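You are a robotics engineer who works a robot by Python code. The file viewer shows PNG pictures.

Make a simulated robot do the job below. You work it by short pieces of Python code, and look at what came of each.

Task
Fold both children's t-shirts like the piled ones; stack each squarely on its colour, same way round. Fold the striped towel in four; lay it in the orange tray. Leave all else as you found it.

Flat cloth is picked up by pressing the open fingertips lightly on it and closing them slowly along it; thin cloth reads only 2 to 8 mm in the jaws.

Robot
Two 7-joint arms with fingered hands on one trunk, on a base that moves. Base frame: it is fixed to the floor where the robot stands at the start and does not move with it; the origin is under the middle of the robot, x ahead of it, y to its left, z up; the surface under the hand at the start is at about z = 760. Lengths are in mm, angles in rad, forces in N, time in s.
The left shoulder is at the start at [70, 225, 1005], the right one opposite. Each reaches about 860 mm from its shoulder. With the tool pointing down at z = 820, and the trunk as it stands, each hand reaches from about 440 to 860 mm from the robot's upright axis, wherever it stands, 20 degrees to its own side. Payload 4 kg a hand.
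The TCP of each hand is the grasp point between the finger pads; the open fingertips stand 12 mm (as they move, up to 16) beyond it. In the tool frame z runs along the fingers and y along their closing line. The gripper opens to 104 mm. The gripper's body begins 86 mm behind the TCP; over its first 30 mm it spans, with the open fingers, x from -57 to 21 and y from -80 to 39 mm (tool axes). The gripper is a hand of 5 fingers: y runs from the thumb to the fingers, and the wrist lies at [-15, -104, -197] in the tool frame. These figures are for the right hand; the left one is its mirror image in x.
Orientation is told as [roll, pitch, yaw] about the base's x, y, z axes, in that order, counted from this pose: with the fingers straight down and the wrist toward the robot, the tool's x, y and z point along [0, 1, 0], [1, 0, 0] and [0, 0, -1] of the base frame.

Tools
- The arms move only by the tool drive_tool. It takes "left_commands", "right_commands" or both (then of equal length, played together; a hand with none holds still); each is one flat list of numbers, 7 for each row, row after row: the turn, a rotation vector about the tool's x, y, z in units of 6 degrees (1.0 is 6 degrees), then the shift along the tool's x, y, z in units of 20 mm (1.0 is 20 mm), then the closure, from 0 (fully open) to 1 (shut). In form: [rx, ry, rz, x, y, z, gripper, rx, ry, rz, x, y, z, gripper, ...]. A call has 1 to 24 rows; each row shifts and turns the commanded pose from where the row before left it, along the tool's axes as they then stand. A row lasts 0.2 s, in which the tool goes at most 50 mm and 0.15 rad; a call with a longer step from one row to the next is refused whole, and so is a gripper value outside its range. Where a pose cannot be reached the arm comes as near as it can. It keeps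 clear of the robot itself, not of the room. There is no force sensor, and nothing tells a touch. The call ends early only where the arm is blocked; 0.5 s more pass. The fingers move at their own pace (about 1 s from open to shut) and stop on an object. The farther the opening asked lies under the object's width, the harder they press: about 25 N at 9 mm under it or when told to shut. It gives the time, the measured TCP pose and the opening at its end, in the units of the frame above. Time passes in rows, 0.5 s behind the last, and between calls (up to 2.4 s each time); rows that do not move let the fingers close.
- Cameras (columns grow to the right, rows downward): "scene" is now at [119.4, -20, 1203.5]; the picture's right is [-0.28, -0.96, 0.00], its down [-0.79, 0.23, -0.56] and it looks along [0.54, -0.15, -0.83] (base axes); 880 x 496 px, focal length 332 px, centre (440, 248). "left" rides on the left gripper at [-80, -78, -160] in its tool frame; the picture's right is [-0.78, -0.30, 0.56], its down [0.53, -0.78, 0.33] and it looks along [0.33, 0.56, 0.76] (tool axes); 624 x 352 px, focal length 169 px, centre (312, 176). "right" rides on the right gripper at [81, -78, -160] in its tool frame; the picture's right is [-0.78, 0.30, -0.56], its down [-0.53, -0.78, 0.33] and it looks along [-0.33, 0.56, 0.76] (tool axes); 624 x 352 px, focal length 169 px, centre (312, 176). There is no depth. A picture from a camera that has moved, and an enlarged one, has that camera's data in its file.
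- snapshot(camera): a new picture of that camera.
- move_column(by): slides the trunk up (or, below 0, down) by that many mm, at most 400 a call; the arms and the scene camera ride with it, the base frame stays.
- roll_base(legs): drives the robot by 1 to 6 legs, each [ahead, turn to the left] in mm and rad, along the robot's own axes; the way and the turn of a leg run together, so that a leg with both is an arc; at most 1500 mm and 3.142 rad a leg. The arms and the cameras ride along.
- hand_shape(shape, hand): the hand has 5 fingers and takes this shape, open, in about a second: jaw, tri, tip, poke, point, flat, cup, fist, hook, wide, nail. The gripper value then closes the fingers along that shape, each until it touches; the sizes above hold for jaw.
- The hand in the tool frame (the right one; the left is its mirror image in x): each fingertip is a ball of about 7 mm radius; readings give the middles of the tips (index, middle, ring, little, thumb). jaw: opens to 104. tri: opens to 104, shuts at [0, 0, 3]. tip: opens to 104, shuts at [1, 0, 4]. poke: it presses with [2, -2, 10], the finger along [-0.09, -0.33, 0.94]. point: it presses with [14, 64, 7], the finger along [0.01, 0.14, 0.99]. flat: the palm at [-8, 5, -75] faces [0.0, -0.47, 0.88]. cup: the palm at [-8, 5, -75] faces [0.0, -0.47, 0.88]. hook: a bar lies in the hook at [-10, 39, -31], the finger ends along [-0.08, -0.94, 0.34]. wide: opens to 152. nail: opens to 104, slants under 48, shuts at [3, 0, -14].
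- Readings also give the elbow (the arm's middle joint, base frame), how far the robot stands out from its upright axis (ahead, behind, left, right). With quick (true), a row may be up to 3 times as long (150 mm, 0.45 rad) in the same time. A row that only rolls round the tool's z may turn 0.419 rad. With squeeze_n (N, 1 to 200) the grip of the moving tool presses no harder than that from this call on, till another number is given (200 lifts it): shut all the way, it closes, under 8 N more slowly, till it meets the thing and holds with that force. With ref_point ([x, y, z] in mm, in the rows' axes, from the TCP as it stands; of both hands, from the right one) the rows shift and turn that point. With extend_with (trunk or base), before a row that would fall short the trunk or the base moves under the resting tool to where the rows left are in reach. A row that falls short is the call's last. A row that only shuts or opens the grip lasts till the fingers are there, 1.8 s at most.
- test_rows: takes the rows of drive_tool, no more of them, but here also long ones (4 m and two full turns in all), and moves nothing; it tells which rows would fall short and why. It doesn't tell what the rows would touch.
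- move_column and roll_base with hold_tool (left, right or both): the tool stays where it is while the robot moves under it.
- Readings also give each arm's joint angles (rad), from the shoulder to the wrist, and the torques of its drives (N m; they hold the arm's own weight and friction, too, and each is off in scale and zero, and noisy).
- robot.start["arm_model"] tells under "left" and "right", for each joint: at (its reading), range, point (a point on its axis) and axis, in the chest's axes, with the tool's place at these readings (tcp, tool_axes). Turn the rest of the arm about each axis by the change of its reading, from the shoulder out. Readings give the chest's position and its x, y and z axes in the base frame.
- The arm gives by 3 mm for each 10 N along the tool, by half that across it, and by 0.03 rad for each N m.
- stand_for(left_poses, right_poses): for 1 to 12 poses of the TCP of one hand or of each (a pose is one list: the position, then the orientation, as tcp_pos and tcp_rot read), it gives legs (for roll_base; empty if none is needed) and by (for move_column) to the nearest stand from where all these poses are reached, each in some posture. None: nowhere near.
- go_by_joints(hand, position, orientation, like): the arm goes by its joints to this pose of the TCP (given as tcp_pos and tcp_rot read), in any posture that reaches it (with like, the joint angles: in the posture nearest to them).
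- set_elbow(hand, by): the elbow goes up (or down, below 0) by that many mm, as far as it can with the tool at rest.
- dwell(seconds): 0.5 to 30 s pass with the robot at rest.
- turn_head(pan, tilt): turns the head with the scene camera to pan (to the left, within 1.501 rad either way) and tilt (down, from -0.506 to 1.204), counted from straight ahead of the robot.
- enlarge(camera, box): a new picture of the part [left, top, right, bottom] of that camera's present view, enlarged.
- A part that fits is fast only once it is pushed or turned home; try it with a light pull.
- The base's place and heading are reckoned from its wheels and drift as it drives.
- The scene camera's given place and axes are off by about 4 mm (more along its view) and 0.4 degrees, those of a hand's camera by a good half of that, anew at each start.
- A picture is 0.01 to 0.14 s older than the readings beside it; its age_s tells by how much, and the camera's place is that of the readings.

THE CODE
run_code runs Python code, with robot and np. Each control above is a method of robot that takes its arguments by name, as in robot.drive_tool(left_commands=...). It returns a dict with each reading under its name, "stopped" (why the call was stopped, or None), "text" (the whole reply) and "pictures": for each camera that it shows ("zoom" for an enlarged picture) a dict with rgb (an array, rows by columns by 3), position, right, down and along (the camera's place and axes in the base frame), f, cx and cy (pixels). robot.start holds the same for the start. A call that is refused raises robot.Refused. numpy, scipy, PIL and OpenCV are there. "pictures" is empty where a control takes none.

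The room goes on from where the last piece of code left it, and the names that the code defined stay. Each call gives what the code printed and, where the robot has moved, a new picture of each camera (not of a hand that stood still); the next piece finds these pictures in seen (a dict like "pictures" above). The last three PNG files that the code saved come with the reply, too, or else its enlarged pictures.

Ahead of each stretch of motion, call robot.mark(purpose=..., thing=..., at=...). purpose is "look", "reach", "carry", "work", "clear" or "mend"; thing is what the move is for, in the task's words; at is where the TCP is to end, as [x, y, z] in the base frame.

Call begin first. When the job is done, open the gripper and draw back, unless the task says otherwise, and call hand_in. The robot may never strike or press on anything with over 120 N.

Request:
begin()

```text
The code runs in /workdir/runs/start0.
t: 0.0
left_tcp_pos: [535.9, 159.8, 1007.4]
left_tcp_rot: [0.0, 0.0, 0.0]
left_gripper_width: 103.7
left_shape: jaw
left_fingertips: [[-6.0, 58.1, 3.3], [11.2, 59.1, 3.6], [27.6, 59.7, 0.3], [43.6, 56.8, -19.0], [-0.7, -59.6, 1.7]]
left_joint angles: [1.484, 0.569, -0.777, 1.855, 1.035, -2.011, 0.918]
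left_joint torques: [20.97, 0.53, 8.51, -0.08, -0.35, 0.41, -0.05]
left_elbow: [356.0, 391.0, 994.0]
right_tcp_pos: [541.8, -281.1, 982.1]
right_tcp_rot: [0.0, 0.0, 0.002]
right_gripper_width: 103.5
right_shape: jaw
right_fingertips: [[6.3, 57.7, 2.9], [-11.0, 59.7, 3.3], [-28.0, 58.9, 0.5], [-42.9, 56.7, -19.0], [0.4, -59.4, 2.4]]
right_joint angles: [1.436, 0.941, -0.808, 1.869, -1.96, 1.77, -2.424]
right_joint torques: [16.62, 1.14, 6.42, 0.04, -0.54, -0.44, 0.12]
right_elbow: [276.0, -483.0, 991.0]
trunk travel left (down, up): [-500.0, 440.0]
robot x, y, heading: [1.3, 1.0, 0.004]
stands out: [620.0, 270.0, 470.0, 560.0]
chest position: [0.2, -0.1, 1004.9]
chest axes: [[1.0, 0.0, -0.0002], [0.0, 1.0, 0.0], [0.0002, 0.0, 1.0]]
head pan, tilt: [-0.279, 0.974]
at 0 s; pictures: scene, right, left
```

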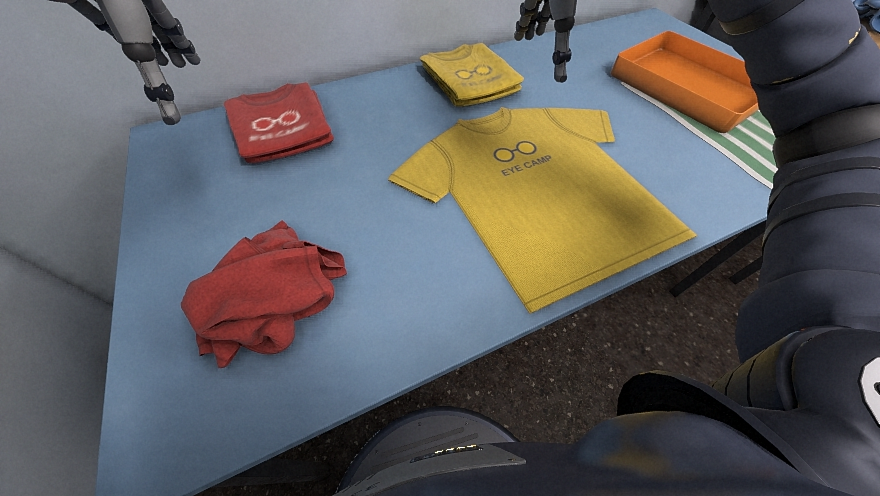

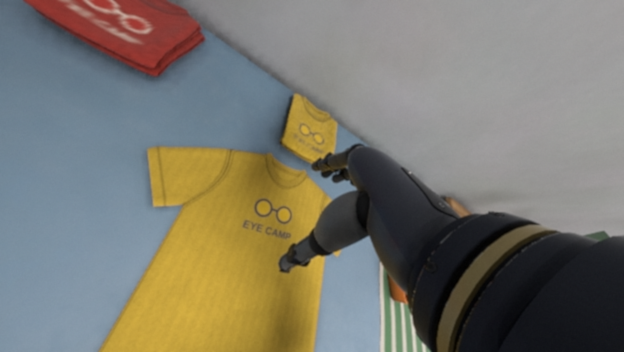

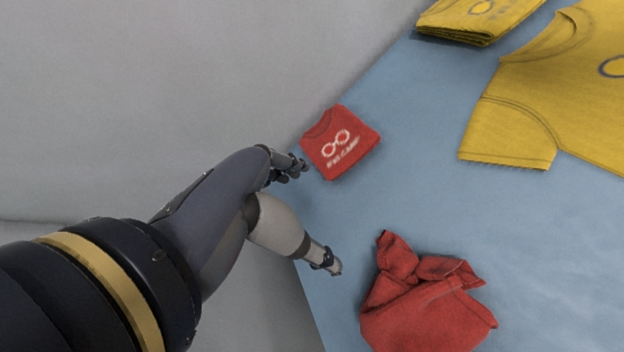

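```python
import numpy as np, json
from PIL import Image
print(robot.start.keys())
print(json.dumps(robot.start["arm_model"], default=lambda o: np.array(o).tolist()))
for k,v in robot.start["pictures"].items():
    print(k, {a:(b if a!='rgb' else b.shape) for a,b in v.items()})
r=robot.enlarge(camera="scene", box=[200,60,360,180])
print({a:(b if a!='rgb' else b.shape) for a,b in r['pictures']['zoom'].items()})
r=robot.enlarge(camera="scene", box=[400,20,560,120])
r=robot.enlarge(camera="scene", box=[160,200,380,380])
```

```text
dict_keys(['stopped', 'text', 't', 'left_tcp_pos', 'left_tcp_rot', 'left_gripper_width', 'left_shape', 'left_fingertips', 'left_joint angles', 'left_joint torques', 'left_elbow', 'right_tcp_pos', 'right_tcp_rot', 'right_gripper_width', 'right_shape', 'right_fingertips', 'right_joint angles', 'right_joint torques', 'right_elbow', 'trunk travel left (down, up)', 'robot x, y, heading', 'stands out', 'chest position', 'chest axes', 'head pan, tilt', 'pictures', 'arm_model'])
{"left": {"at": [1.48423, 0.5681, -0.7772, 1.85598, 1.03481, -2.00992, 0.91769], "range": [[-1.15192, 2.96706], [-0.40143, 2.56563], [-2.56563, 2.56563], [0.03491, 2.51327], [-2.86234, 2.86234], [-2.00713, 2.00713], [-3.00197, 3.00197]], "point": [[69.8, 155.1, 0.1], [69.8, 225.1, 0.1], [153.0, 278.3, -7.1], [355.7, 390.8, -10.4], [392.5, 326.5, 58.6], [431.1, 175.0, 200.0], [464.2, 175.0, 156.0]], "axis": [[0.0, -1.0, 0.0], [0.0863, 0.0, 0.9963], [-0.8397, -0.5381, 0.0728], [0.3217, -0.6009, -0.7317], [-0.1835, 0.7186, -0.6708], [-0.6344, -0.6078, -0.4776], [-0.6017, 0.0003, 0.7988]], "slides": [false, false, false, false, false, false, false], "tcp": [535.6, 160.0, 2.7], "tool_axes": [[0.0, 1.0, -0.0004], [1.0, 0.0, -0.0002], [-0.0002, -0.0004, -1.0]]}, "right": {"at": [1.43571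, 0.94056, -0.80879, 1.8689, -1.9607, 1.76924, -2.42444], "range": [[-1.15192, 2.96706], [-0.40143, 2.56563], [-2.56563, 2.56563], [0.03491, 2.51327], [-2.86234, 2.86234], [-2.00713, 2.00713], [-3.00197, 3.00197]], "point": [[69.8, -154.9, 0.1], [69.8, -224.9, 0.1], [127.6, -304.9, -7.8], [276.0, -483.0, -14.0], [337.8, -432.0, 47.8], [437.1, -296.1, 174.7], [470.2, -296.1, 130.8]], "axis": [[0.0, -1.0, 0.0], [-0.1346, 0.0, -0.9909], [0.5839, -0.8079, -0.0793], [-0.4553, -0.4068, 0.792], [0.471, 0.6448, 0.602], [-0.5258, 0.7532, -0.3954], [0.6016, 0.0006, -0.7988]], "slides": [false, false, false, false, false, false, false], "tcp": [541.5, -281.0, -22.6], "tool_axes": [[-0.001, 1.0, 0.0001], [1.0, 0.001, -0.0002], [-0.0002, 0.0001, -1.0]]}}
scene {'position': array([ 119.4,  -20. , 1203.5]), 'right': array([-0.2754, -0.9613,  0.    ]), 'down': array([-0.7949,  0.2277, -0.5624]), 'along': array([ 0.5407, -0.1549, -0.8268]), 'f': 331.7, 'cx': 440.0, 'cy': 248.0, 'age_s': 0.121, 'rgb': (496, 880, 3)}
right {'position': array([ 464.4, -201.5, 1142. ]), 'right': array([ 0.2981, -0.776 ,  0.5558]), 'down': array([-0.7758, -0.5362, -0.3325]), 'along': array([ 0.5561, -0.3321, -0.7619]), 'f': 169.4, 'cx': 312.0, 'cy': 176.0, 'age_s': 0.109, 'rgb': (352, 624, 3)}
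left {'position': array([ 457.2,   79.4, 1167.8]), 'right': array([-0.2954, -0.7761, -0.5572]), 'down': array([-0.7777,  0.534 , -0.3316]), 'along': array([ 0.5549,  0.3354, -0.7613]), 'f': 169.4, 'cx': 312.0, 'cy': 176.0, 'age_s': 0.101, 'rgb': (352, 624, 3)}
{'position': array([ 119.4,  -20. , 1203.5]), 'right': array([-0.2754, -0.9613,  0.    ]), 'down': array([-0.7949,  0.2277, -0.5624]), 'along': array([ 0.5407, -0.1549, -0.8268]), 'f': 1371.1, 'cx': 1101.3, 'cy': 777.1, 'age_s': 0.121, 'rgb': (496, 880, 3)}
at 0 s; pictures: 002_zoom.png, 003_zoom.png, 004_zoom.png
```

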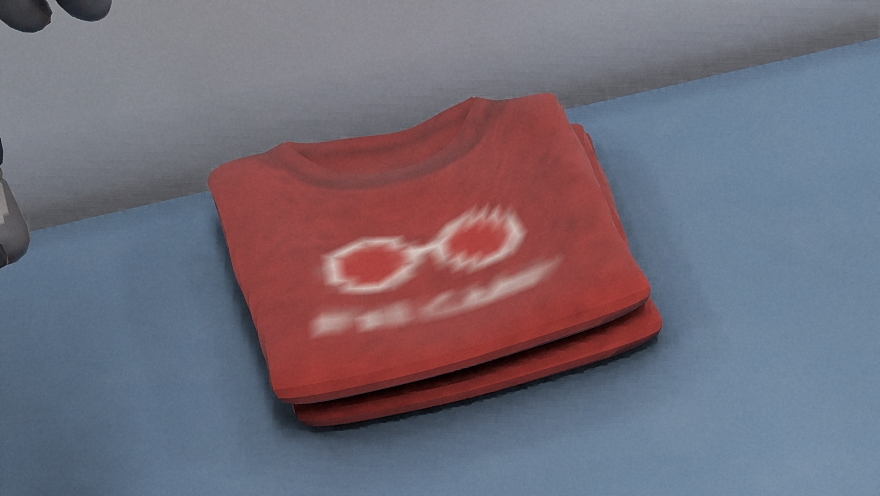

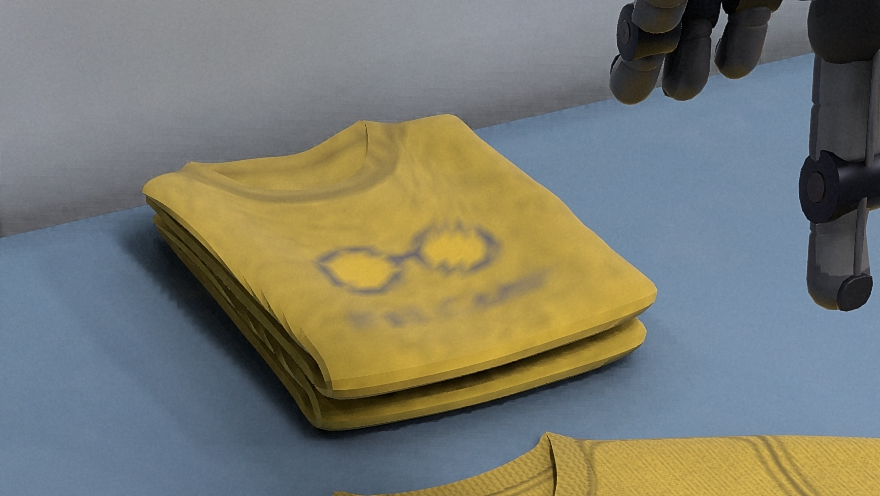

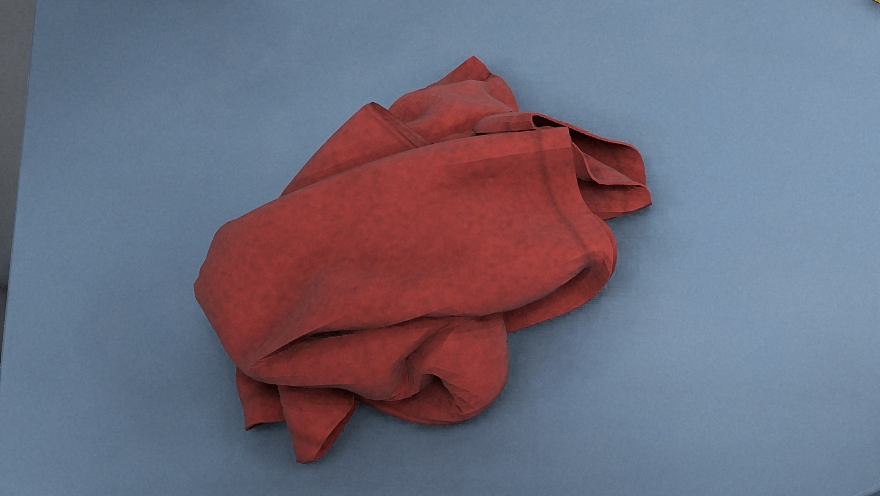

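```python
import cv2
from PIL import ImageDraw
def ray(p,u,v):
    d=np.array(p['along'])+np.array(p['right'])*(u-p['cx'])/p['f']+np.array(p['down'])*(v-p['cy'])/p['f']
    return d
def bp(p,u,v,z=760):
    d=ray(p,u,v); o=np.array(p['position']); return o+d*(z-o[2])/d[2]
def proj(p,X):
    X=np.array(X,float)-np.array(p['position'])
    a=X@np.array(p['along'])
    return np.stack([p['cx']+p['f']*(X@np.array(p['right']))/a, p['cy']+p['f']*(X@np.array(p['down']))/a],-1),a
def ortho(ps,x0,x1,y0,y1,z=760,s=1.0,name=None,grid=50,pts=None):
    if isinstance(ps,dict): ps=[ps]
    H=int((x1-x0)*s);W=int((y1-y0)*s)
    xs=x1-(np.arange(H)+.5)/s; ys=y1-(np.arange(W)+.5)/s
    X=np.stack([np.repeat(xs[:,None],W,1),np.repeat(ys[None],H,0),np.full((H,W),z)],-1)
    out=np.zeros((H,W,3),np.uint8)
    for p in ps:
        uv,a=proj(p,X)
        h,w=p['rgb'].shape[:2]
        m=(a>0)&(uv[...,0]>=0)&(uv[...,0]<w)&(uv[...,1]>=0)&(uv[...,1]<h)
        im=cv2.remap(np.ascontiguousarray(p['rgb']).astype(np.uint8),(uv[...,0]-.5).astype(np.float32),(uv[...,1]-.5).astype(np.float32),cv2.INTER_CUBIC,borderMode=cv2.BORDER_REPLICATE)
        out[m]=im[m]
    I=Image.fromarray(out)
    if grid:
        d=ImageDraw.Draw(I,'RGBA')
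        for x in range(int(np.ceil(x0/grid))*grid,int(x1)+1,grid):
            r=(x1-x)*s; d.line([(0,r),(W,r)],fill=(255,255,255,90 if x%100==0 else 40)); d.text((2,r-11),str(x),fill=(255,255,255,255))
        for y in range(int(np.ceil(y0/grid))*grid,int(y1)+1,grid):
            c=(y1-y)*s; d.line([(c,0),(c,H)],fill=(255,255,255,90 if y%100==0 else 40)); d.text((c+2,2),str(y),fill=(255,255,255,255))
        if pts is not None:
            for q in pts:
                c=(y1-q[1])*s;r=(x1-q[0])*s
                d.ellipse([c-3,r-3,c+3,r+3],outline=(0,255,0,255))
    if name: I.save(name)
    return out
P0=robot.start['pictures']
ortho(P0['scene'],100,1000,-1100,500,s=0.9,name='o.png');
```

```text
at 0 s; pictures: o.png
```

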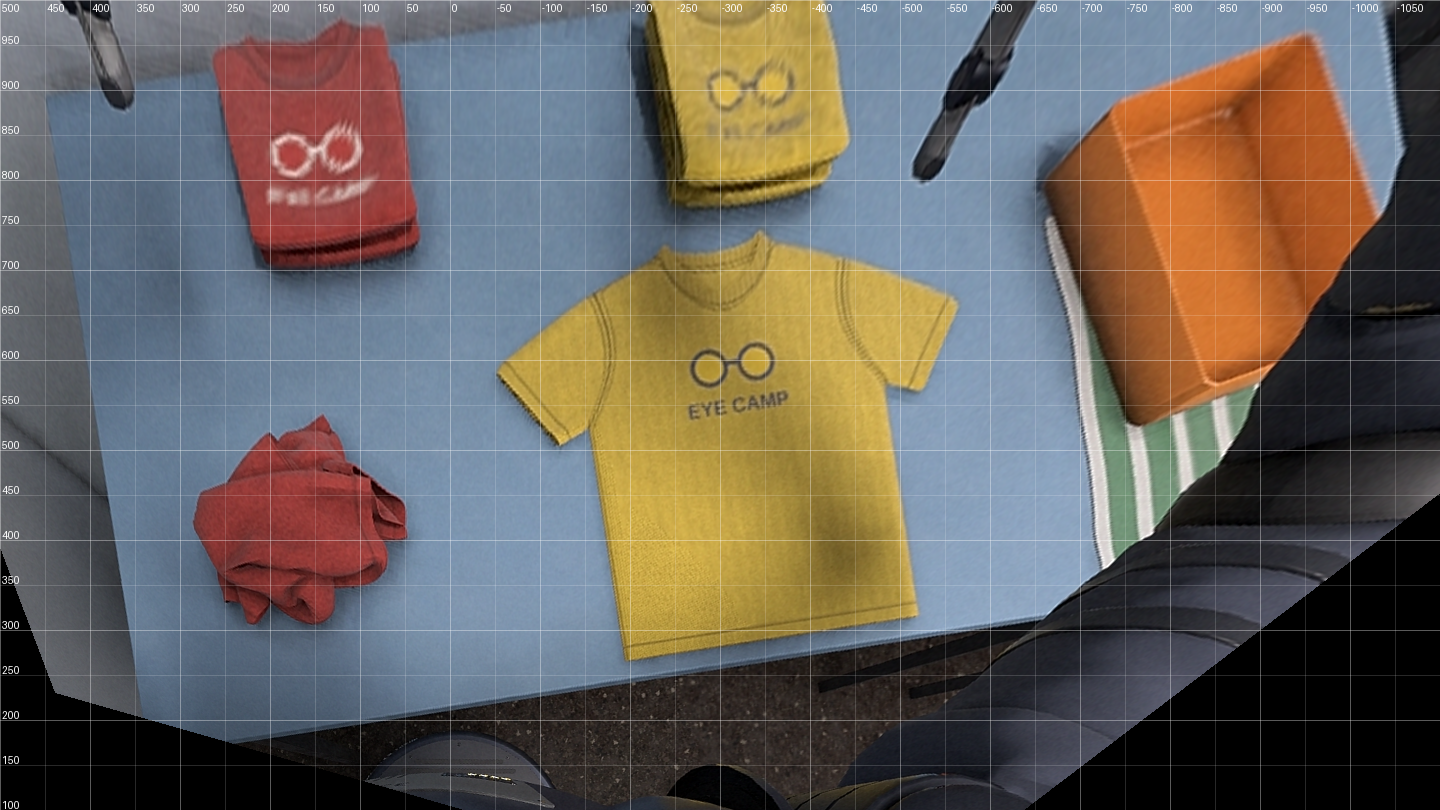

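```python
robot.mark(purpose="look", thing="striped towel and orange tray", at=[541.8,-281.1,982.1])
r=robot.turn_head(pan=-0.85, tilt=0.75)
print(r['text'])
print(r['pictures'].keys())
```

```text
t: 1.4
left_tcp_pos: [535.9, 159.8, 1007.4]
left_tcp_rot: [0.0, 0.0, 0.0]
left_gripper_width: 103.7
left_shape: jaw
left_fingertips: [[-6.0, 58.1, 3.3], [11.2, 59.1, 3.6], [27.6, 59.7, 0.3], [43.6, 56.8, -19.0], [-0.7, -59.6, 1.7]]
left_joint angles: [1.484, 0.569, -0.777, 1.855, 1.035, -2.011, 0.918]
left_joint torques: [20.81, 0.49, 8.47, -0.18, -0.36, 0.43, -0.1]
left_elbow: [356.0, 391.0, 994.0]
right_tcp_pos: [541.8, -281.2, 982.1]
right_tcp_rot: [0.0, 0.0, 0.002]
right_gripper_width: 103.5
right_shape: jaw
right_fingertips: [[6.3, 57.7, 2.9], [-11.0, 59.7, 3.3], [-28.0, 58.9, 0.5], [-42.9, 56.7, -19.0], [0.4, -59.4, 2.4]]
right_joint angles: [1.436, 0.941, -0.808, 1.869, -1.96, 1.77, -2.424]
right_joint torques: [16.87, 0.35, 6.01, 0.37, -0.5, -0.55, 0.14]
right_elbow: [276.0, -483.0, 991.0]
trunk travel left (down, up): [-500.0, 440.0]
robot x, y, heading: [1.3, 1.0, 0.004]
stands out: [620.0, 270.0, 470.0, 560.0]
chest position: [0.2, -0.1, 1004.9]
chest axes: [[1.0, 0.0, -0.0002], [0.0, 1.0, 0.0001], [0.0002, -0.0001, 1.0]]
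head pan, tilt: [-0.848, 0.75]
dict_keys([])
at 1 s; pictures: scene
```

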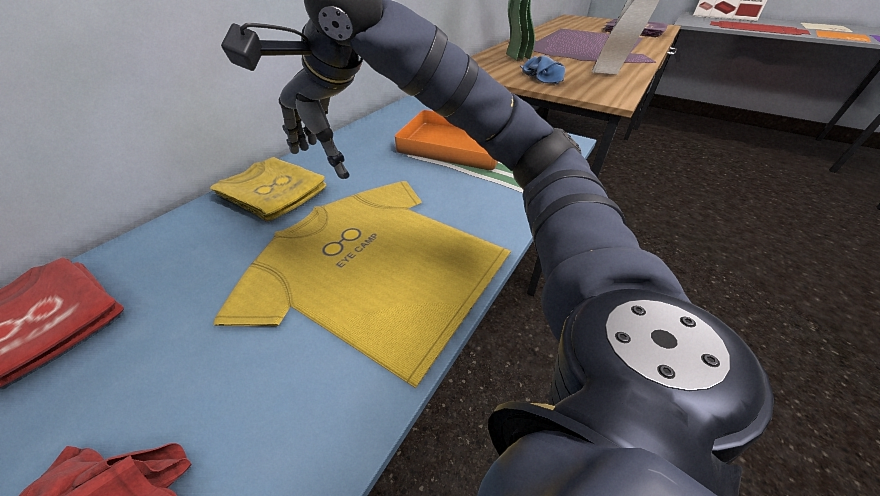

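```python
P1=seen['scene']
z1=robot.enlarge(camera="scene", box=[380,80,620,215])['pictures']['zoom']
z2=robot.enlarge(camera="scene", box=[670,0,830,60])['pictures']['zoom']
z3=robot.enlarge(camera="scene", box=[200,145,346,228])['pictures']['zoom']
```

```text
at 1 s; pictures: 007_zoom.png, 008_zoom.png, 009_zoom.png
```

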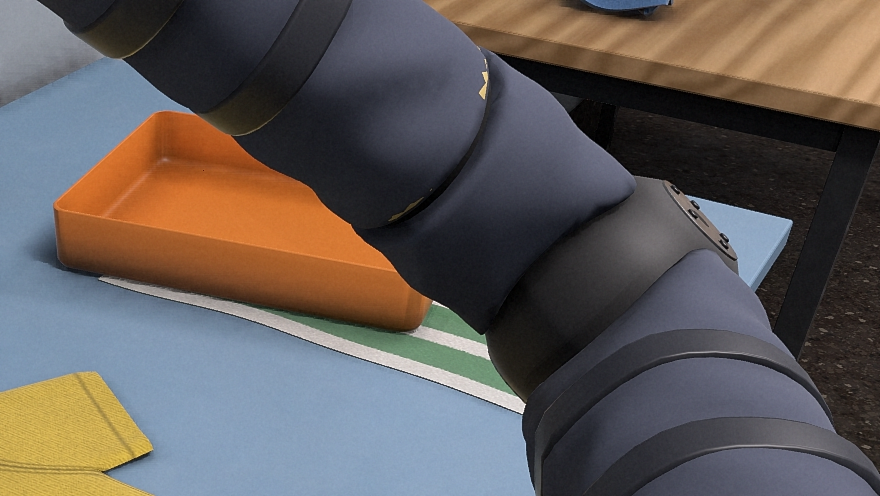

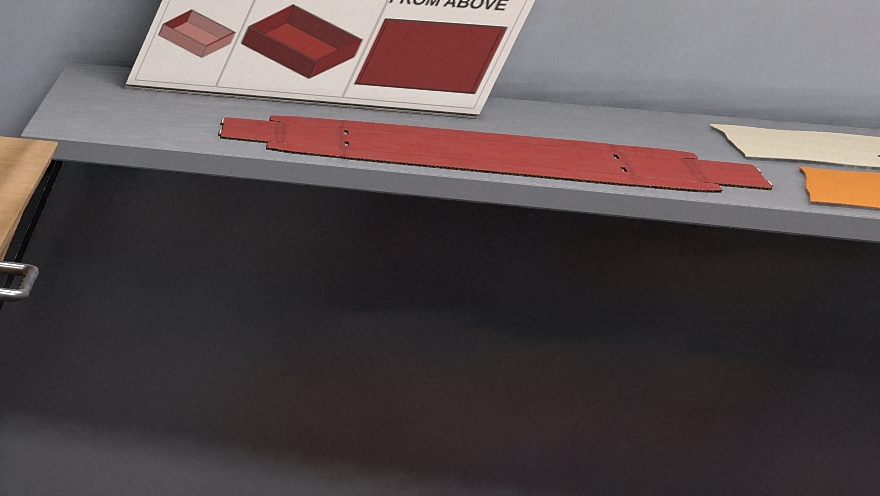

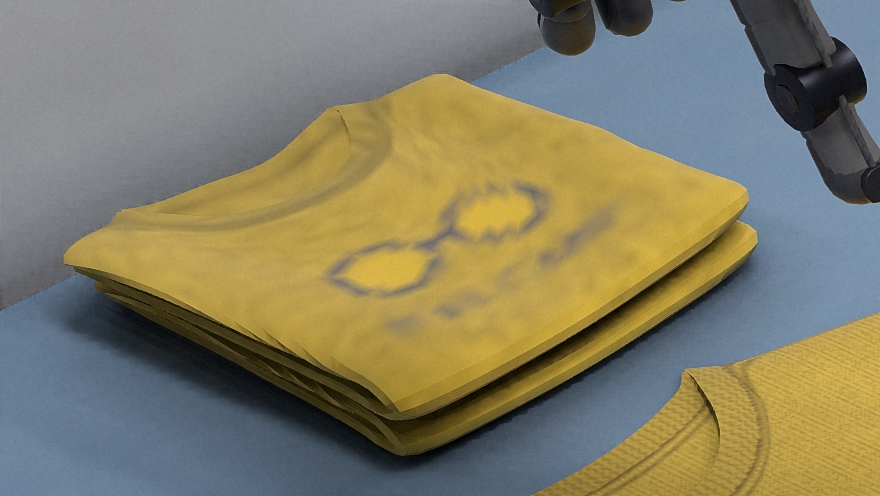

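```python
z4=robot.enlarge(camera="left", box=[400,0,560,70])['pictures']['zoom']
z5=robot.enlarge(camera="right", box=[20,0,220,90])['pictures']['zoom']
z6=robot.enlarge(camera="right", box=[340,170,624,352])['pictures']['zoom']
```

```text
at 1 s; pictures: 010_zoom.png, 011_zoom.png, 012_zoom.png
```

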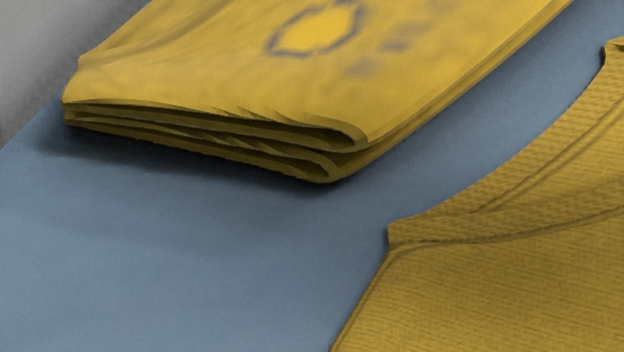

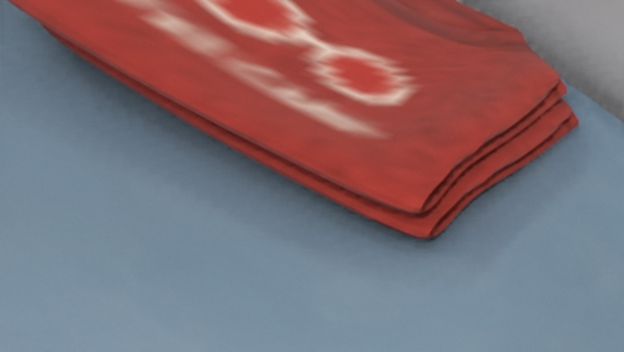

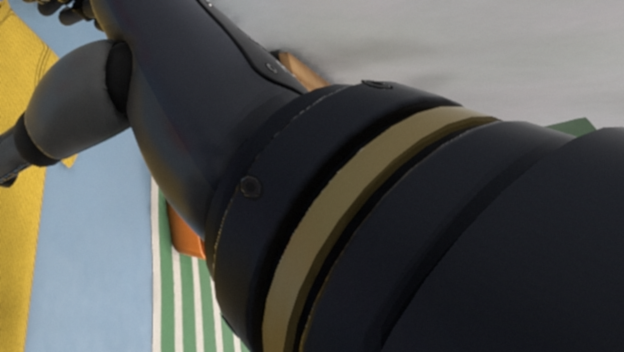

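```python
from scipy.spatial.transform import Rotation as Rot, Slerp
from scipy.optimize import least_squares
def tri(obs):
    A=np.zeros((3,3));b=np.zeros(3)
    for p,u,v in obs:
        d=ray(p,u,v);d/=np.linalg.norm(d);M=np.eye(3)-np.outer(d,d);A+=M;b+=M@np.array(p['position'])
    X=np.linalg.solve(A,b)
    res=[np.linalg.norm(np.cross(X-np.array(p['position']),ray(p,u,v)/np.linalg.norm(ray(p,u,v)))) for p,u,v in obs]
    return X.round(1),np.round(res,1)
S=P0['scene'];L=P0['left'];Rr=P0['right']
print('sleeve tip',tri([(S,388.5,180),(L,458,158),(Rr,147,149)]))
print('sleeve low',tri([(S,437,203.5),(L,549,170),(Rr,153,207)]))
print('ypile near-left top',tri([(z3,400,412),(z4,366,143)]))
print('ypile far-left top',tri([(z3,65,262),(z4,63,101)]))
print('ypile near-left bottom',tri([(z3,405,455),(z4,328,183)]))
print('collar',tri([(z3,688,368),(z4,606,40)]))
for nm,uv in dict(nl=(400,410),nr=(748,195),fr=(443,74),fl=(65,260)).items(): print(nm,bp(z3,*uv,z=797).round())
AM=robot.start['arm_model']
R0=np.array([[0,1,0],[1,0,0],[0,0,-1.]]).T
def rpy(r,p,y): return Rot.from_euler('xyz',[r,p,y]).as_matrix()@R0
def torpy(R): return Rot.from_matrix(R@R0.T).as_euler('xyz')
def rod(a,t):
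    K=np.array([[0,-a[2],a[1]],[a[2],0,-a[0]],[-a[1],a[0],0]]);return np.eye(3)+np.sin(t)*K+(1-np.cos(t))*K@K
MD={}
for h in ('left','right'):
    m=AM[h];ax=np.array(m['axis']);ax/=np.linalg.norm(ax,axis=1)[:,None]
    MD[h]=dict(at=np.array(m['at']),rng=np.array(m['range']),pt=np.array(m['point']),ax=ax,tcp=np.array(m['tcp']),R=np.array(m['tool_axes']).T)
def fk(h,q,full=False):
    m=MD[h];R=np.eye(3);t=np.zeros(3);pts=[];axs=[]
    for i in range(7):
        pts.append(R@m['pt'][i]+t);axs.append(R@m['ax'][i])
        Ri=rod(m['ax'][i],q[i]-m['at'][i]);t=t+R@(m['pt'][i]-Ri@m['pt'][i]);R=R@Ri
    p=R@m['tcp']+t;Rt=R@m['R']
    if full: return p,Rt,np.array(pts),np.array(axs)
    return p,Rt
def ik(h,p,R,q0,it=60,marg=0.02):
    m=MD[h];q=np.array(q0,float);lo=m['rng'][:,0]+marg;hi=m['rng'][:,1]-marg;q=np.clip(q,lo,hi)
    for k in range(it):
        pp,RR,pts,axs=fk(h,q,True)
        e=np.r_[(p-pp)/300,Rot.from_matrix(R@RR.T).as_rotvec()]
        if np.linalg.norm(e)<5e-4:break
        J=np.r_[np.cross(axs,pp-pts).T/300,axs.T]
        free=np.ones(7,bool)
        for _ in range(3):
            Jf=J*free;dq=Jf.T@np.linalg.solve(Jf@Jf.T+1e-3*np.eye(6),e)
            bad=((q<=lo+1e-6)&(dq<0))|((q>=hi-1e-6)&(dq>0))
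            if not bad.any():break
            free&=~bad
        dq*=min(1,0.3/max(1e-9,np.abs(dq).max()));q=np.clip(q+dq,lo,hi)
    pp,RR,pts,axs=fk(h,q,True)
    return q,np.linalg.norm(p-pp)+300*Rot.from_matrix(R@RR.T).magnitude(),pts
for h in MD: print(h, fk(h,MD[h]['at'],True)[2], np.linalg.norm(np.diff(MD[h]['pt'],axis=0),axis=1))
```

```text
sleeve tip (array([582.4, -50.4, 765. ]), array([2.9, 2.5, 2.4]))
sleeve low (array([ 500.7, -121.3,  766.4]), array([3.1, 1.4, 3.2]))
ypile near-left top (array([ 761.1, -245. ,  790.5]), array([0.8, 0.8]))
ypile far-left top (array([ 949.6, -205.6,  791.8]), array([0.5, 0.5]))
ypile near-left bottom (array([ 776.3, -244.5,  762.7]), array([0.3, 0.3]))
collar (array([ 749.3, -347.3,  760.7]), array([1.3, 1.3]))
nl [ 751. -242.  797.]
nr [ 782. -407.  797.]
fr [ 970. -377.  797.]
fl [ 940. -204.  797.]
left [[ 6.980e+01  1.551e+02  1.000e-01]
 [ 6.980e+01  2.251e+02  1.000e-01]
 [ 1.530e+02  2.783e+02 -7.100e+00]
 [ 3.557e+02  3.908e+02 -1.040e+01]
 [ 3.925e+02  3.265e+02  5.860e+01]
 [ 4.311e+02  1.750e+02  2.000e+02]
 [ 4.642e+02  1.750e+02  1.560e+02]] [ 70.          99.01676626 231.85001617 101.24095021 210.7988852
  55.06005812]
right [[ 6.980e+01 -1.549e+02  1.000e-01]
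 [ 6.980e+01 -2.249e+02  1.000e-01]
 [ 1.276e+02 -3.049e+02 -7.800e+00]
 [ 2.760e+02 -4.830e+02 -1.400e+01]
 [ 3.378e+02 -4.320e+02  4.780e+01]
 [ 4.371e+02 -2.961e+02  1.747e+02]
 [ 4.702e+02 -2.961e+02  1.308e+02]] [ 70.          99.01136298 231.90646822 101.19031574 210.79115257
  54.98017825]
at 1 s; pictures: none, as the robot has not moved
```

```python
def arm_ik_all(h,p,R,n=24):
    # sample over the elbow circle by several seeds
    out=[]
    for s in SEEDS[h]:
        q,e,pts=ik(h,p,R,s,it=40)
        if e<1.5: out.append((q,pts))
    return out
SEEDS={'left':[MD['left']['at'],np.array([0.6,0.5,-0.3,1.6,0.8,-1.0,0.8]),np.array([0.6,1.0,-0.8,1.6,1.0,-1.0,0.8])],
       'right':[MD['right']['at'],np.array([0.6,0.5,-0.3,1.6,-2.2,1.0,-2.4]),np.array([0.6,1.0,-0.8,1.6,-2.0,1.0,-2.4])]}
import time
t0=time.time()
for dz in (100,250):
  for yaw in (0,-1.4):
    print('dz',dz,'yaw',yaw,'left hand; columns y=500..-300')
    for x in range(850,249,-75):
        s=''
        for y in range(500,-301,-100):
            o=arm_ik_all('left',np.array([x,y,770-1005-dz]),rpy(0,0,yaw))
            s+=(' %4.1f'%min(abs(a[0][5]) for a in o) if o else '    .')
        print(x,s)
print(time.time()-t0)
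```

```text
dz 100 yaw 0 left hand; columns y=500..-300
850     .    .    .    .    .    .    .    .    .
775     .    .  0.9  0.9  0.9    .    .    .    .
700   0.9  0.9  1.0  1.1  1.2  1.2  1.1    .    .
625   0.9  1.0  1.1  1.2  1.3  1.4  1.3    .    .
550   0.8  0.9  1.1  1.3  1.4  1.5  1.5  1.4    .
475   0.5  0.8  1.1  1.4  1.6  1.7  1.7  1.6    .
400   0.3  0.6  1.0  1.4  1.7  1.8  1.9  1.8    .
325   0.1  0.5    .    .    .  2.0  1.9  1.9    .
250   0.1  0.4    .    .    .  1.9  1.9    .    .
dz 100 yaw -1.4 left hand; columns y=500..-300
850     .    .    .    .    .    .    .    .    .
775     .    .    .    .    .    .    .    .    .
700     .    .    .    .  1.3    .    .    .    .
625     .  1.6  1.4  1.3  1.2  1.2  1.1    .    .
550   1.6  1.5  1.3  1.2  1.2  1.1  1.1  1.0    .
475   1.5  1.3  1.2  1.1  1.1  1.1  1.1  1.1  1.0
400   1.3  1.1  1.0  1.0  1.1  1.1  1.2  1.1  1.0
325   1.1  0.8  0.8  0.9  1.0  1.2  1.2  1.2  1.1
250   1.0  0.7  0.5    .    .  1.3  1.3  1.3  1.1
dz 250 yaw 0 left hand; columns y=500..-300
850     .    .    .    .    .    .    .    .    .
775     .    .    .    .    .    .    .    .    .
700     .  0.6  0.7  0.7  0.8  0.7    .    .    .
625   0.6  0.6  0.7  0.9  1.0  1.0  1.0    .    .
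550   0.5  0.6  0.8  1.0  1.1  1.2  1.2    .    .
475   0.3  0.6  0.8  1.0  1.2  1.3  1.3  1.3    .
400   0.2  0.5  0.8  1.1  1.3  1.4  1.4  1.4    .
325   0.3  0.5  0.8  1.1  1.3  1.4  1.5  1.5    .
250   0.3  0.5  0.7  1.0  1.2  1.4  1.5  1.6    .
dz 250 yaw -1.4 left hand; columns y=500..-300
850     .    .    .    .    .    .    .    .    .
775     .    .    .    .    .    .    .    .    .
700     .    .    .    .    .    .    .    .    .
625     .    .    .  1.1  1.0  1.0    .    .    .
550     .  1.3  1.2  1.0  0.9  0.9  0.8    .    .
475   1.4  1.2  1.0  0.9  0.9  0.8  0.8  0.7    .
400   1.2  1.0  0.9  0.8  0.8  0.8  0.8  0.8  0.7
325   1.0  0.8  0.7  0.6  0.7  0.8  0.9  0.8  0.7
250   0.8  0.6  0.4  0.5  0.7  0.9  0.9  0.9  0.8
7.529057264328003
at 1 s; pictures: none, as the robot has not moved
```

```python
def az(p,u,v):
    d=ray(p,u,v);return np.array(p['position'])[:2],d[:2]/np.linalg.norm(d[:2])
o1,d1=az(S,40,267);o2,d2=az(L,20,220)
t=np.linalg.solve(np.c_[d1,-d2],o2-o1);print('corner',o1+t[0]*d1)
E=[bp(S,*uv)[:2] for uv in [(190,496),(500,344),(765,218),(131,127),(655,8),(97,496)]]
print(np.round(E))
d=E[2]-E[0];th=np.arctan2(d[0],-d[1]);print('front',th)
d=E[4]-E[3];print('back',np.arctan2(d[0],-d[1]))
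d=E[3]-E[5];print('left',np.arctan2(d[1],d[0]))
TH=0.152
def toT(p): 
    p=np.array(p,float);c,s=np.cos(TH),np.sin(TH);return np.array([c*p[0]+s*p[1],-s*p[0]+c*p[1],*p[2:]])
def frT(p):
    p=np.array(p,float);c,s=np.cos(TH),np.sin(TH);return np.array([c*p[0]-s*p[1],s*p[0]+c*p[1],*p[2:]])
for e in E: print(toT(e).round())
print('corner',toT(o1+t[0]*d1))
print('front right corner',toT(bp(z1,792,222)))
for nm,uv in dict(nl=(400,410),nr=(748,195),fr=(443,74),fl=(65,260),cl=(120,210),cr=(335,107)).items(): print(nm,toT(bp(z3,*uv,z=791)).round())
# tray
for nm,uv in dict(b_fl=(62,266),b_nl=(410,331),towel_fl=(98,279)).items(): print(nm,toT(bp(z1,*uv,z=762)).round(),bp(z1,*uv,z=762).round())
for z in (810,820,830):
    print(z,[toT(bp(z1,*uv,z=z)).round() for uv in [(54,206),(160,112)]],[toT(bp(S,*uv,z=z)).round() for uv in [(617,55),(668,31),(735,112)]])
```

```text
corner [819.64116891 841.1569231 ]
[[  174.   243.]
 [  236.  -138.]
 [  315.  -659.]
 [  895.   449.]
 [ 1109. -1016.]
 [  202.   339.]]
front 0.15529187424749613
back 0.1453355986712865
left 0.15760342436148253
[209. 214.]
[ 213. -172.]
[ 212. -699.]
[953. 308.]
[  943. -1172.]
[251. 304.]
corner [937.55498057 707.35229798]
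front right corner [  217.06105749 -1173.02208263   760.        ]
nl [ 715. -357.  791.]
nr [ 720. -527.  791.]
fr [ 913. -526.  791.]
fl [ 910. -348.  791.]
cl [ 926. -381.  791.]
cr [ 928. -481.  791.]
b_fl [ 689. -771.  762.] [ 798. -658.  762.]
b_nl [ 409. -829.  762.] [ 530. -758.  762.]
towel_fl [ 652. -769.  762.] [ 761. -662.  762.]
810 [array([ 693., -774.,  810.]), array([ 734., -977.,  810.])] [array([ 686., -763.,  810.]), array([ 728., -969.,  810.]), array([ 410., -820.,  810.])]
820 [array([ 679., -757.,  820.]), array([ 718., -955.,  820.])] [array([ 672., -745.,  820.]), array([ 713., -945.,  820.]), array([ 403., -800.,  820.])]
830 [array([ 664., -740.,  830.]), array([ 703., -933.,  830.])] [array([ 657., -726.,  830.]), array([ 697., -921.,  830.]), array([ 395., -780.,  830.])]
at 1 s; pictures: none, as the robot has not moved
```

```python
ST={}
def upd(r):
    global ST
    ST={k:v for k,v in r.items() if k not in('pictures',)}
    if r.get('stopped'): print('STOPPED',r['stopped'])
    return r
def brief():
    for h in('left','right'):
        print(h,'T',toT(ST[h+'_tcp_pos']).round(1),'rpyT',(np.array(ST[h+'_tcp_rot'])-[0,0,TH]).round(3),'w',ST[h+'_gripper_width'],'elbowT',toT(ST[h+'_elbow']).round(),'q',ST[h+'_joint angles'])
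    print('t',ST['t'],'base',ST['robot x, y, heading'],'chest',ST['chest position'],'head',ST['head pan, tilt'])
robot.mark(purpose="reach", thing="yellow t-shirt", at=[610,-610,1150])
upd(robot.move_column(by=170))
upd(robot.turn_head(pan=0.0,tilt=0.98))
upd(robot.roll_base(legs=[[0,-1.499],[412,0]]))
brief()
```

```text
left T [  63.  -971.2 1176.5] rpyT [ 0.     0.002 -1.677] w 103.7 elbowT [ 312. -816. 1165.] q [1.482, 0.569, -0.778, 1.857, 1.035, -2.009, 0.918]
right T [-376.2 -930.5 1151.7] rpyT [ 0.     0.002 -1.676] w 103.5 elbowT [-549. -643. 1161.] q [1.433, 0.941, -0.808, 1.869, -1.962, 1.77, -2.426]
t 12.2 base [28.5, -423.1, -1.52] chest [24.9, -422.7, 1175.5] head [0.002, 0.977]
at 12 s; pictures: scene, right, left
```

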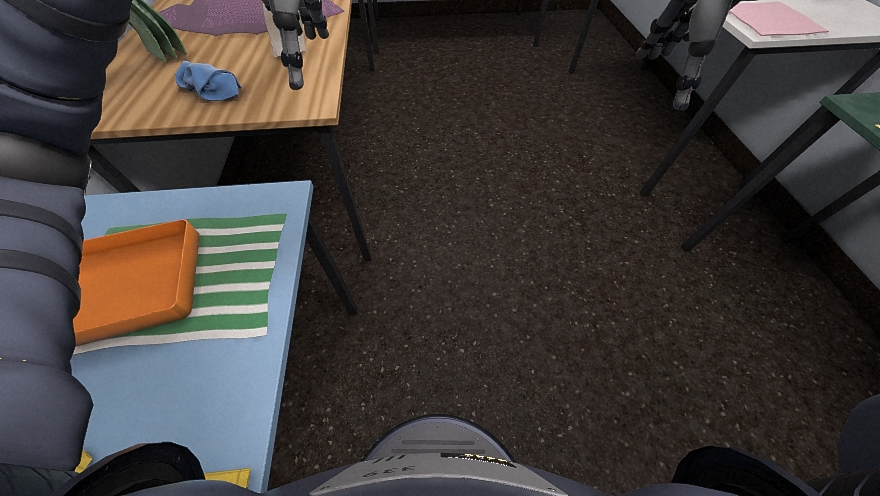

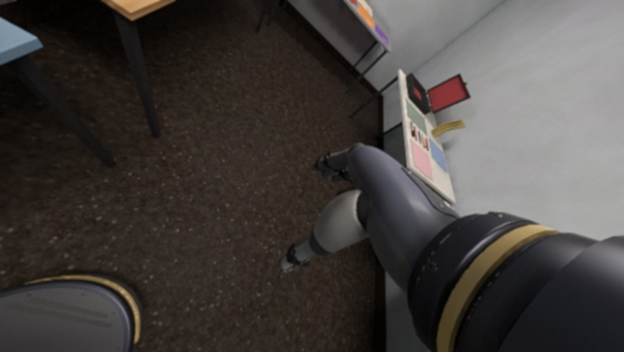

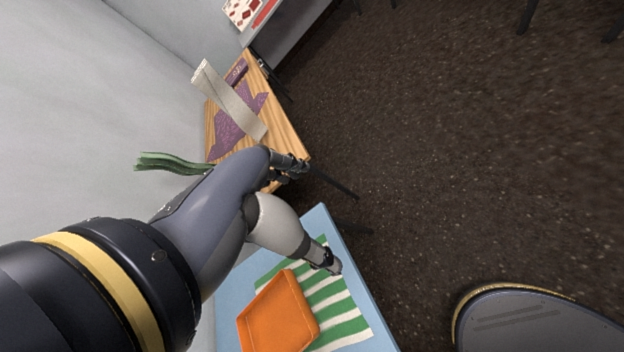

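```python
P2=dict(seen)
zt=robot.enlarge(camera="scene", box=[60,170,340,360])['pictures']['zoom']
upd(robot.roll_base(legs=[[0,1.66]]))
brief()
```

```text
left T [ 497.1 -260.9 1177.4] rpyT [0. 0. 0.] w 103.7 elbowT [ 317.  -29. 1165.] q [1.484, 0.569, -0.778, 1.857, 1.035, -2.009, 0.918]
right T [ 502.8 -702.4 1151.7] rpyT [0.    0.    0.002] w 103.5 elbowT [ 237. -904. 1161.] q [1.433, 0.942, -0.808, 1.869, -1.962, 1.768, -2.426]
t 16.7 base [23.7, -422.9, 0.155] chest [25.3, -421.8, 1175.6] head [0.002, 0.977]
at 17 s; pictures: scene, right, left, 017_zoom.png
```

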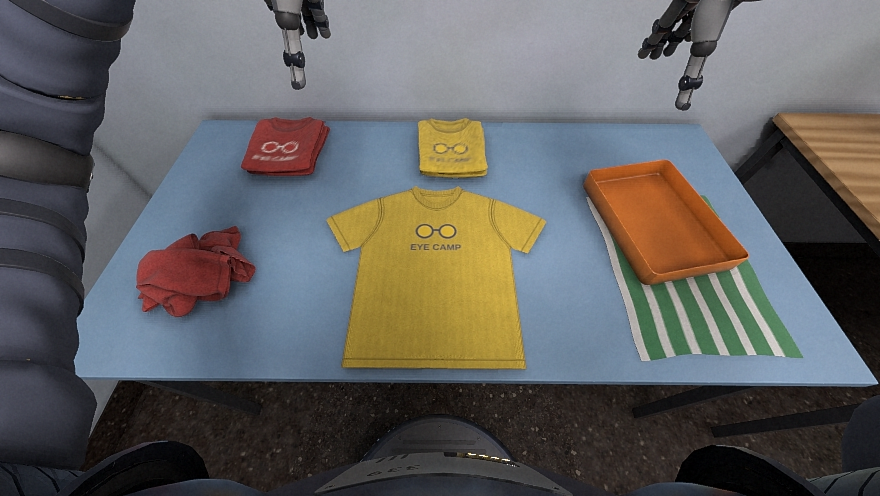

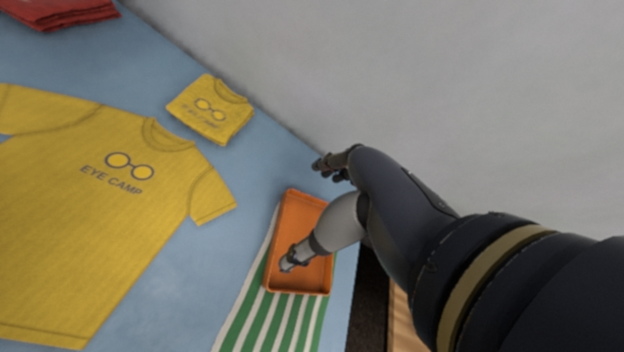

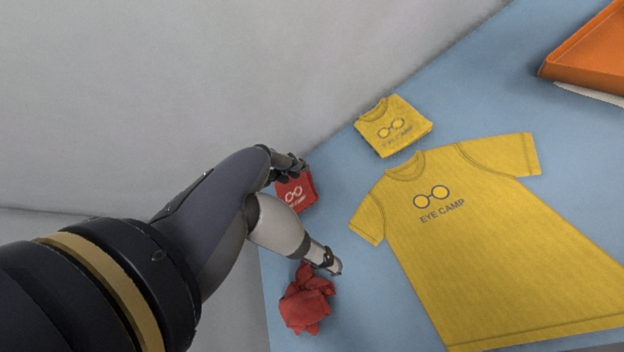

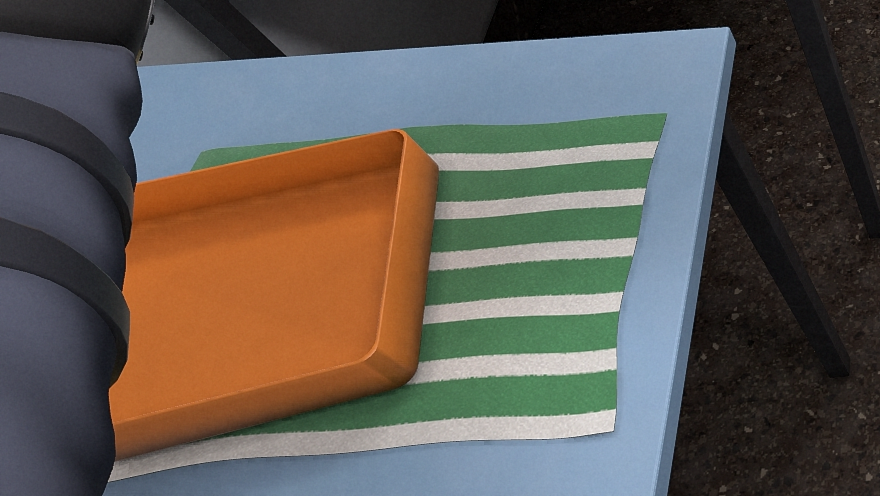

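```python
def cT(p):
    q=dict(p)
    for k in('position','right','down','along'): q[k]=toT(p[k])
    return q
P3={k:cT(v) for k,v in seen.items() if k in('scene','left','right')}
ortho(P3['scene'],180,1000,-1250,350,s=0.9,name='o.png');
def zoom(box,cam='scene'):
    return cT(robot.enlarge(camera=cam, box=[int(b) for b in box])['pictures']['zoom'])
def snap(cam='scene'):
    return cT(robot.snapshot(camera=cam)['pictures'][cam])
def top(u0,u1,v0,v1,z=762,s=1.5,name='top.png',pts=None,grid=50):
    p=snap()
    uv,_=proj(p,[[u0,v0,z],[u0,v1,z],[u1,v0,z],[u1,v1,z]])
    b=[max(0,uv[:,0].min()),max(0,uv[:,1].min()),min(880,uv[:,0].max()+1),min(496,uv[:,1].max()+1)]
    zz=zoom(b)
    ortho([p,zz],u0,u1,v0,v1,z=z,s=s,name=name,pts=pts,grid=grid)
    return p,zz
p,zz=top(200,740,-700,-100,s=1.7)
```

```text
at 17 s; pictures: o.png, top.png
```

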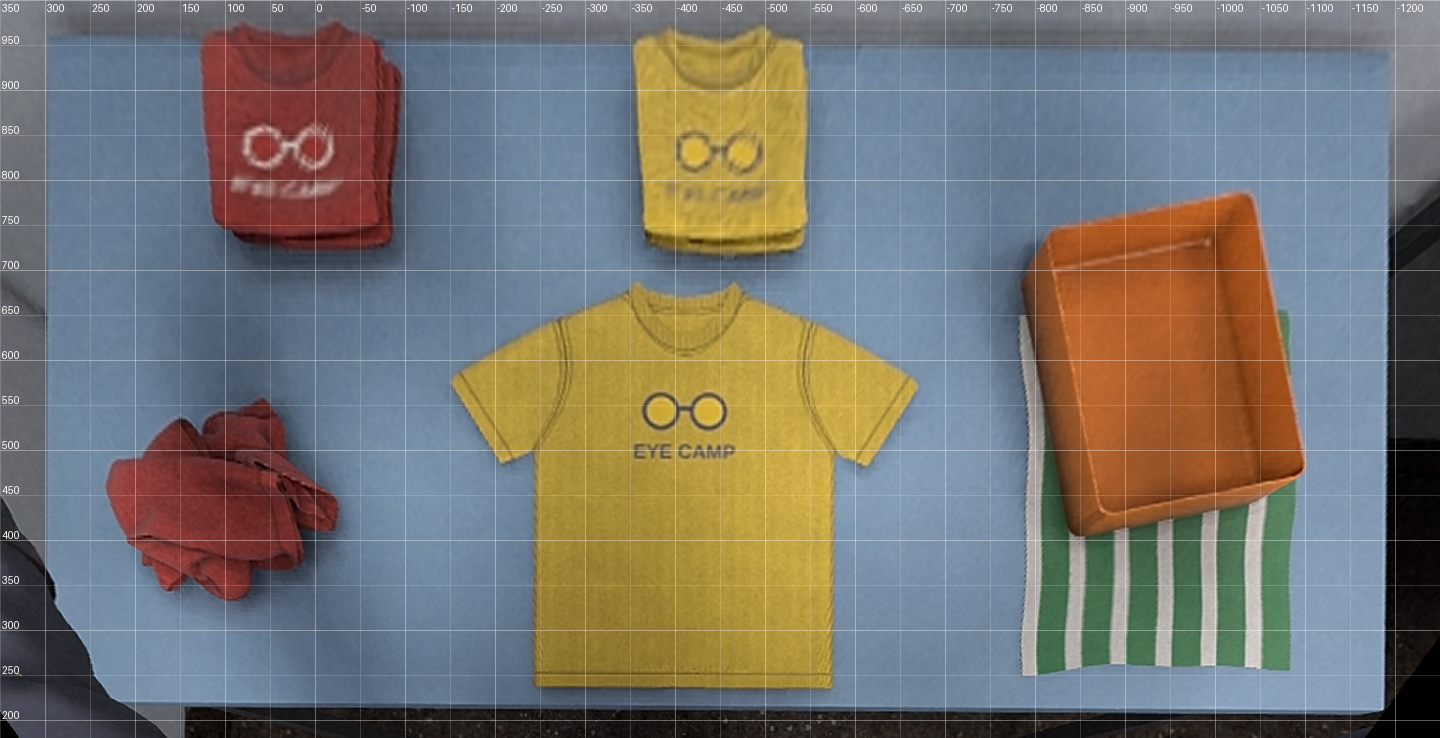

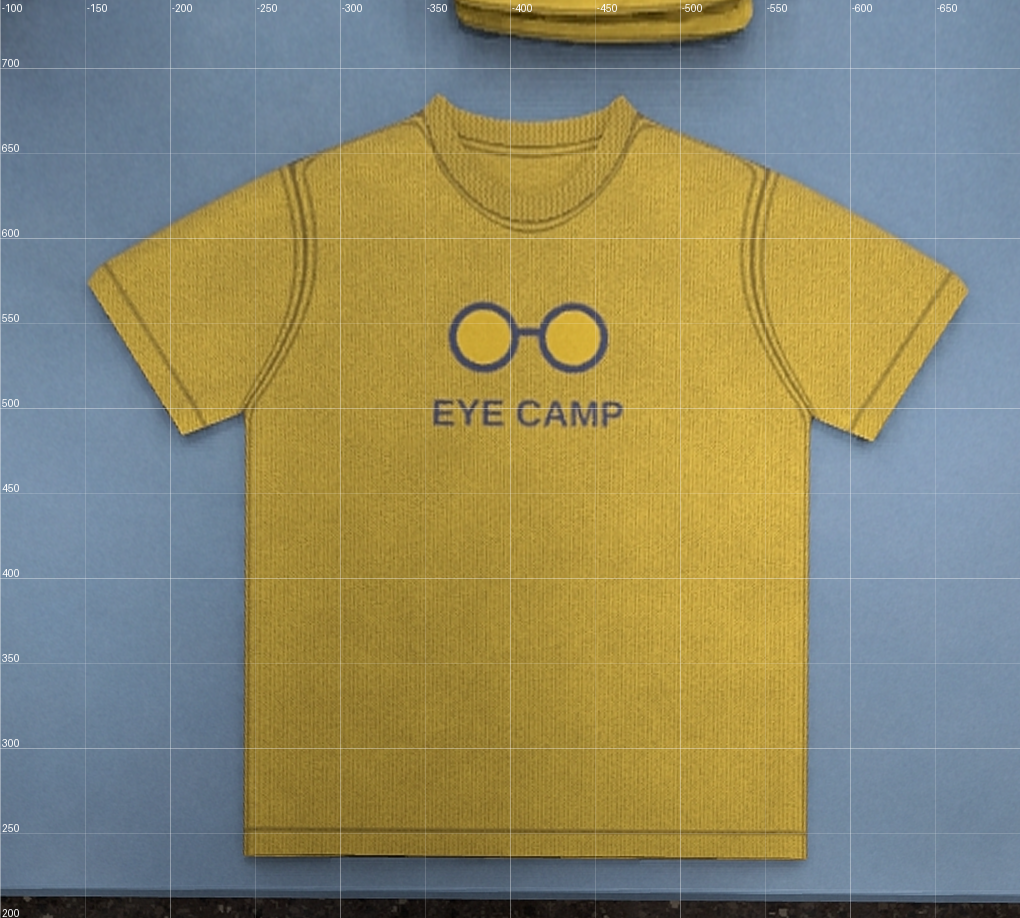

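```python
from scipy.interpolate import PchipInterpolator
D=np.pi/180
CMD={}
def sync(hands=('left','right')):
    for h in hands:
        g=CMD[h]['g'] if h in CMD else 0.0
        CMD[h]=dict(p=toT(ST[h+'_tcp_pos']),R=Rot.from_euler('z',-TH).as_matrix()@rpy(*ST[h+'_tcp_rot']),g=g)
sync()
def G(w): return float(np.clip(1-w/104.,0,1))
def ori(yaw=0,pitch=0,roll=0,lean=0):
    # degrees; pitch/roll about the hand's own horizontal axes before yaw, lean about the table's v axis after yaw
    return Rot.from_euler('y',lean*D).as_matrix()@rpy(roll*D,pitch*D,yaw*D)
def W(u,v,z,R=None,w=None): return dict(p=np.array([u,v,z],float),R=R,g=None if w is None else G(w))
def dense(specs,speed=36,start=None,n=None,rspeed=0.12):
    start=start or CMD
    hs=list(specs);K=len(specs[hs[0]])
    wp={}
    for h in hs:
        assert len(specs[h])==K
        l=[dict(start[h])]
        for w in specs[h]:
            l.append(dict(p=w['p'],R=l[-1]['R'] if w['R'] is None else w['R'],g=l[-1]['g'] if w['g'] is None else w['g']))
        wp[h]=l
    dt=[max(max(np.linalg.norm(wp[h][i+1]['p']-wp[h][i]['p'])/speed,Rot.from_matrix(wp[h][i]['R'].T@wp[h][i+1]['R']).magnitude()/rspeed,0.3) for h in hs) for i in range(K)]
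    T=np.r_[0,np.cumsum(dt)]
    N=n or int(np.ceil(T[-1]+1))
    while True:
        wts=np.ones(N)
        if N>2: wts[0]=wts[-1]=0.5
        ts=np.minimum(np.cumsum(wts)/wts.sum()*T[-1],T[-1])
        out={};ok=True
        for h in hs:
            P=PchipInterpolator(T,np.array([w['p'] for w in wp[h]]))(ts)
            Rs=Slerp(T,Rot.from_matrix([w['R'] for w in wp[h]]))(ts).as_matrix()
            gs=np.interp(ts,T,[w['g'] for w in wp[h]])
            out[h]=[dict(p=P[i],R=Rs[i],g=float(gs[i])) for i in range(N)]
            pr=start[h]
            for x in out[h]:
                if np.linalg.norm(x['p']-pr['p'])>49 or Rot.from_matrix(pr['R'].T@x['R']).magnitude()>0.147: ok=False
                pr=x
        if ok: return out
        N+=1
def rows(st,poses):
    o=[];pr=st
    for x in poses:
        o+=list(Rot.from_matrix(pr['R'].T@x['R']).as_rotvec()/(6*D))+list(pr['R'].T@(x['p']-pr['p'])/20)+[float(np.clip(x['g'],0,1))]
        pr=x
    return [float(a) for a in o]
def play(d,**kw):
    N=len(next(iter(d.values())));nc=int(np.ceil(N/24));per=int(np.ceil(N/nc))
    for i in range(0,N,per):
        a={h+'_commands':rows(CMD[h],d[h][i:i+per]) for h in d}
        r=upd(robot.drive_tool(**a,**kw))
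        for h in d: CMD[h]=dict(d[h][i:i+per][-1])
        err={h:(toT(ST[h+'_tcp_pos'])-CMD[h]['p']).round(1) for h in d}
        if r.get('stopped') or max(np.linalg.norm(e) for e in err.values())>12:
            print('!! err',err);print(r['text'][:600]);raise RuntimeError('short')
    print('rows',N,'err',err,'w',{h:ST[h+'_gripper_width'] for h in d})
    return r
def spec(L,R):
    s={}
    if L: s['left']=L
    if R: s['right']=R
    return s
def go(L=None,R=None,speed=36,n=None,rspeed=0.12,**kw): return play(dense(spec(L,R),speed,n=n,rspeed=rspeed),**kw)
def test(L=None,R=None):
    a={}
    for h,l in spec(L,R).items():
        pr=CMD[h];ps=[]
        for w in l:
            pr=dict(p=w['p'],R=pr['R'] if w['R'] is None else w['R'],g=pr['g'] if w['g'] is None else w['g']);ps.append(pr)
        a[h+'_commands']=rows(CMD[h],ps)
    r=robot.test_rows(**a);print(r['text']);return r
def grip(wl=None,wr=None,n=1,dz=0,**kw):
    f=lambda h,w:None if w is None else [W(*(CMD[h]['p']+[0,0,dz]),w=w)]
    s=spec(f('left',wl),f('right',wr))
    return play(dense(s,n=n),**kw)
def mark(purpose,thing,at): robot.mark(purpose=purpose,thing=thing,at=[float(a) for a in frT(at)])
c=-409
f=lambda s:[W(632,c+s*115,800,ori(0),34),W(632,c+s*115,770),W(660,c+s*113,950,ori(0,-15)),W(690,c+s*113,1195,ori(0,-40)),W(480,c+s*113,985,ori(-s*10,-20)),W(262,c+s*113,778,ori(-s*25,0))]
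test(f(1),f(-1));
```

```text
right hand would fall short: row 6 (row 6: joint 5 at its end (1 is at the shoulder); short by 143.0 mm and 0.209 rad; another posture of the arm reaches the last pose; with extend_with the robot looks for a place from which the rows are in reach)
left fingertips at the last pose, as now bent (base frame): [[357.0, -275.0, 775.0], [363.0, -259.0, 774.0], [369.0, -243.0, 778.0], [370.0, -228.0, 797.0], [247.0, -236.0, 776.0]]
right fingertips at the last pose, as now bent (base frame): [[383.0, -439.0, 775.0], [393.0, -452.0, 774.0], [402.0, -466.0, 778.0], [409.0, -480.0, 797.0], [289.0, -508.0, 776.0]]
at 17 s; pictures: scene
```

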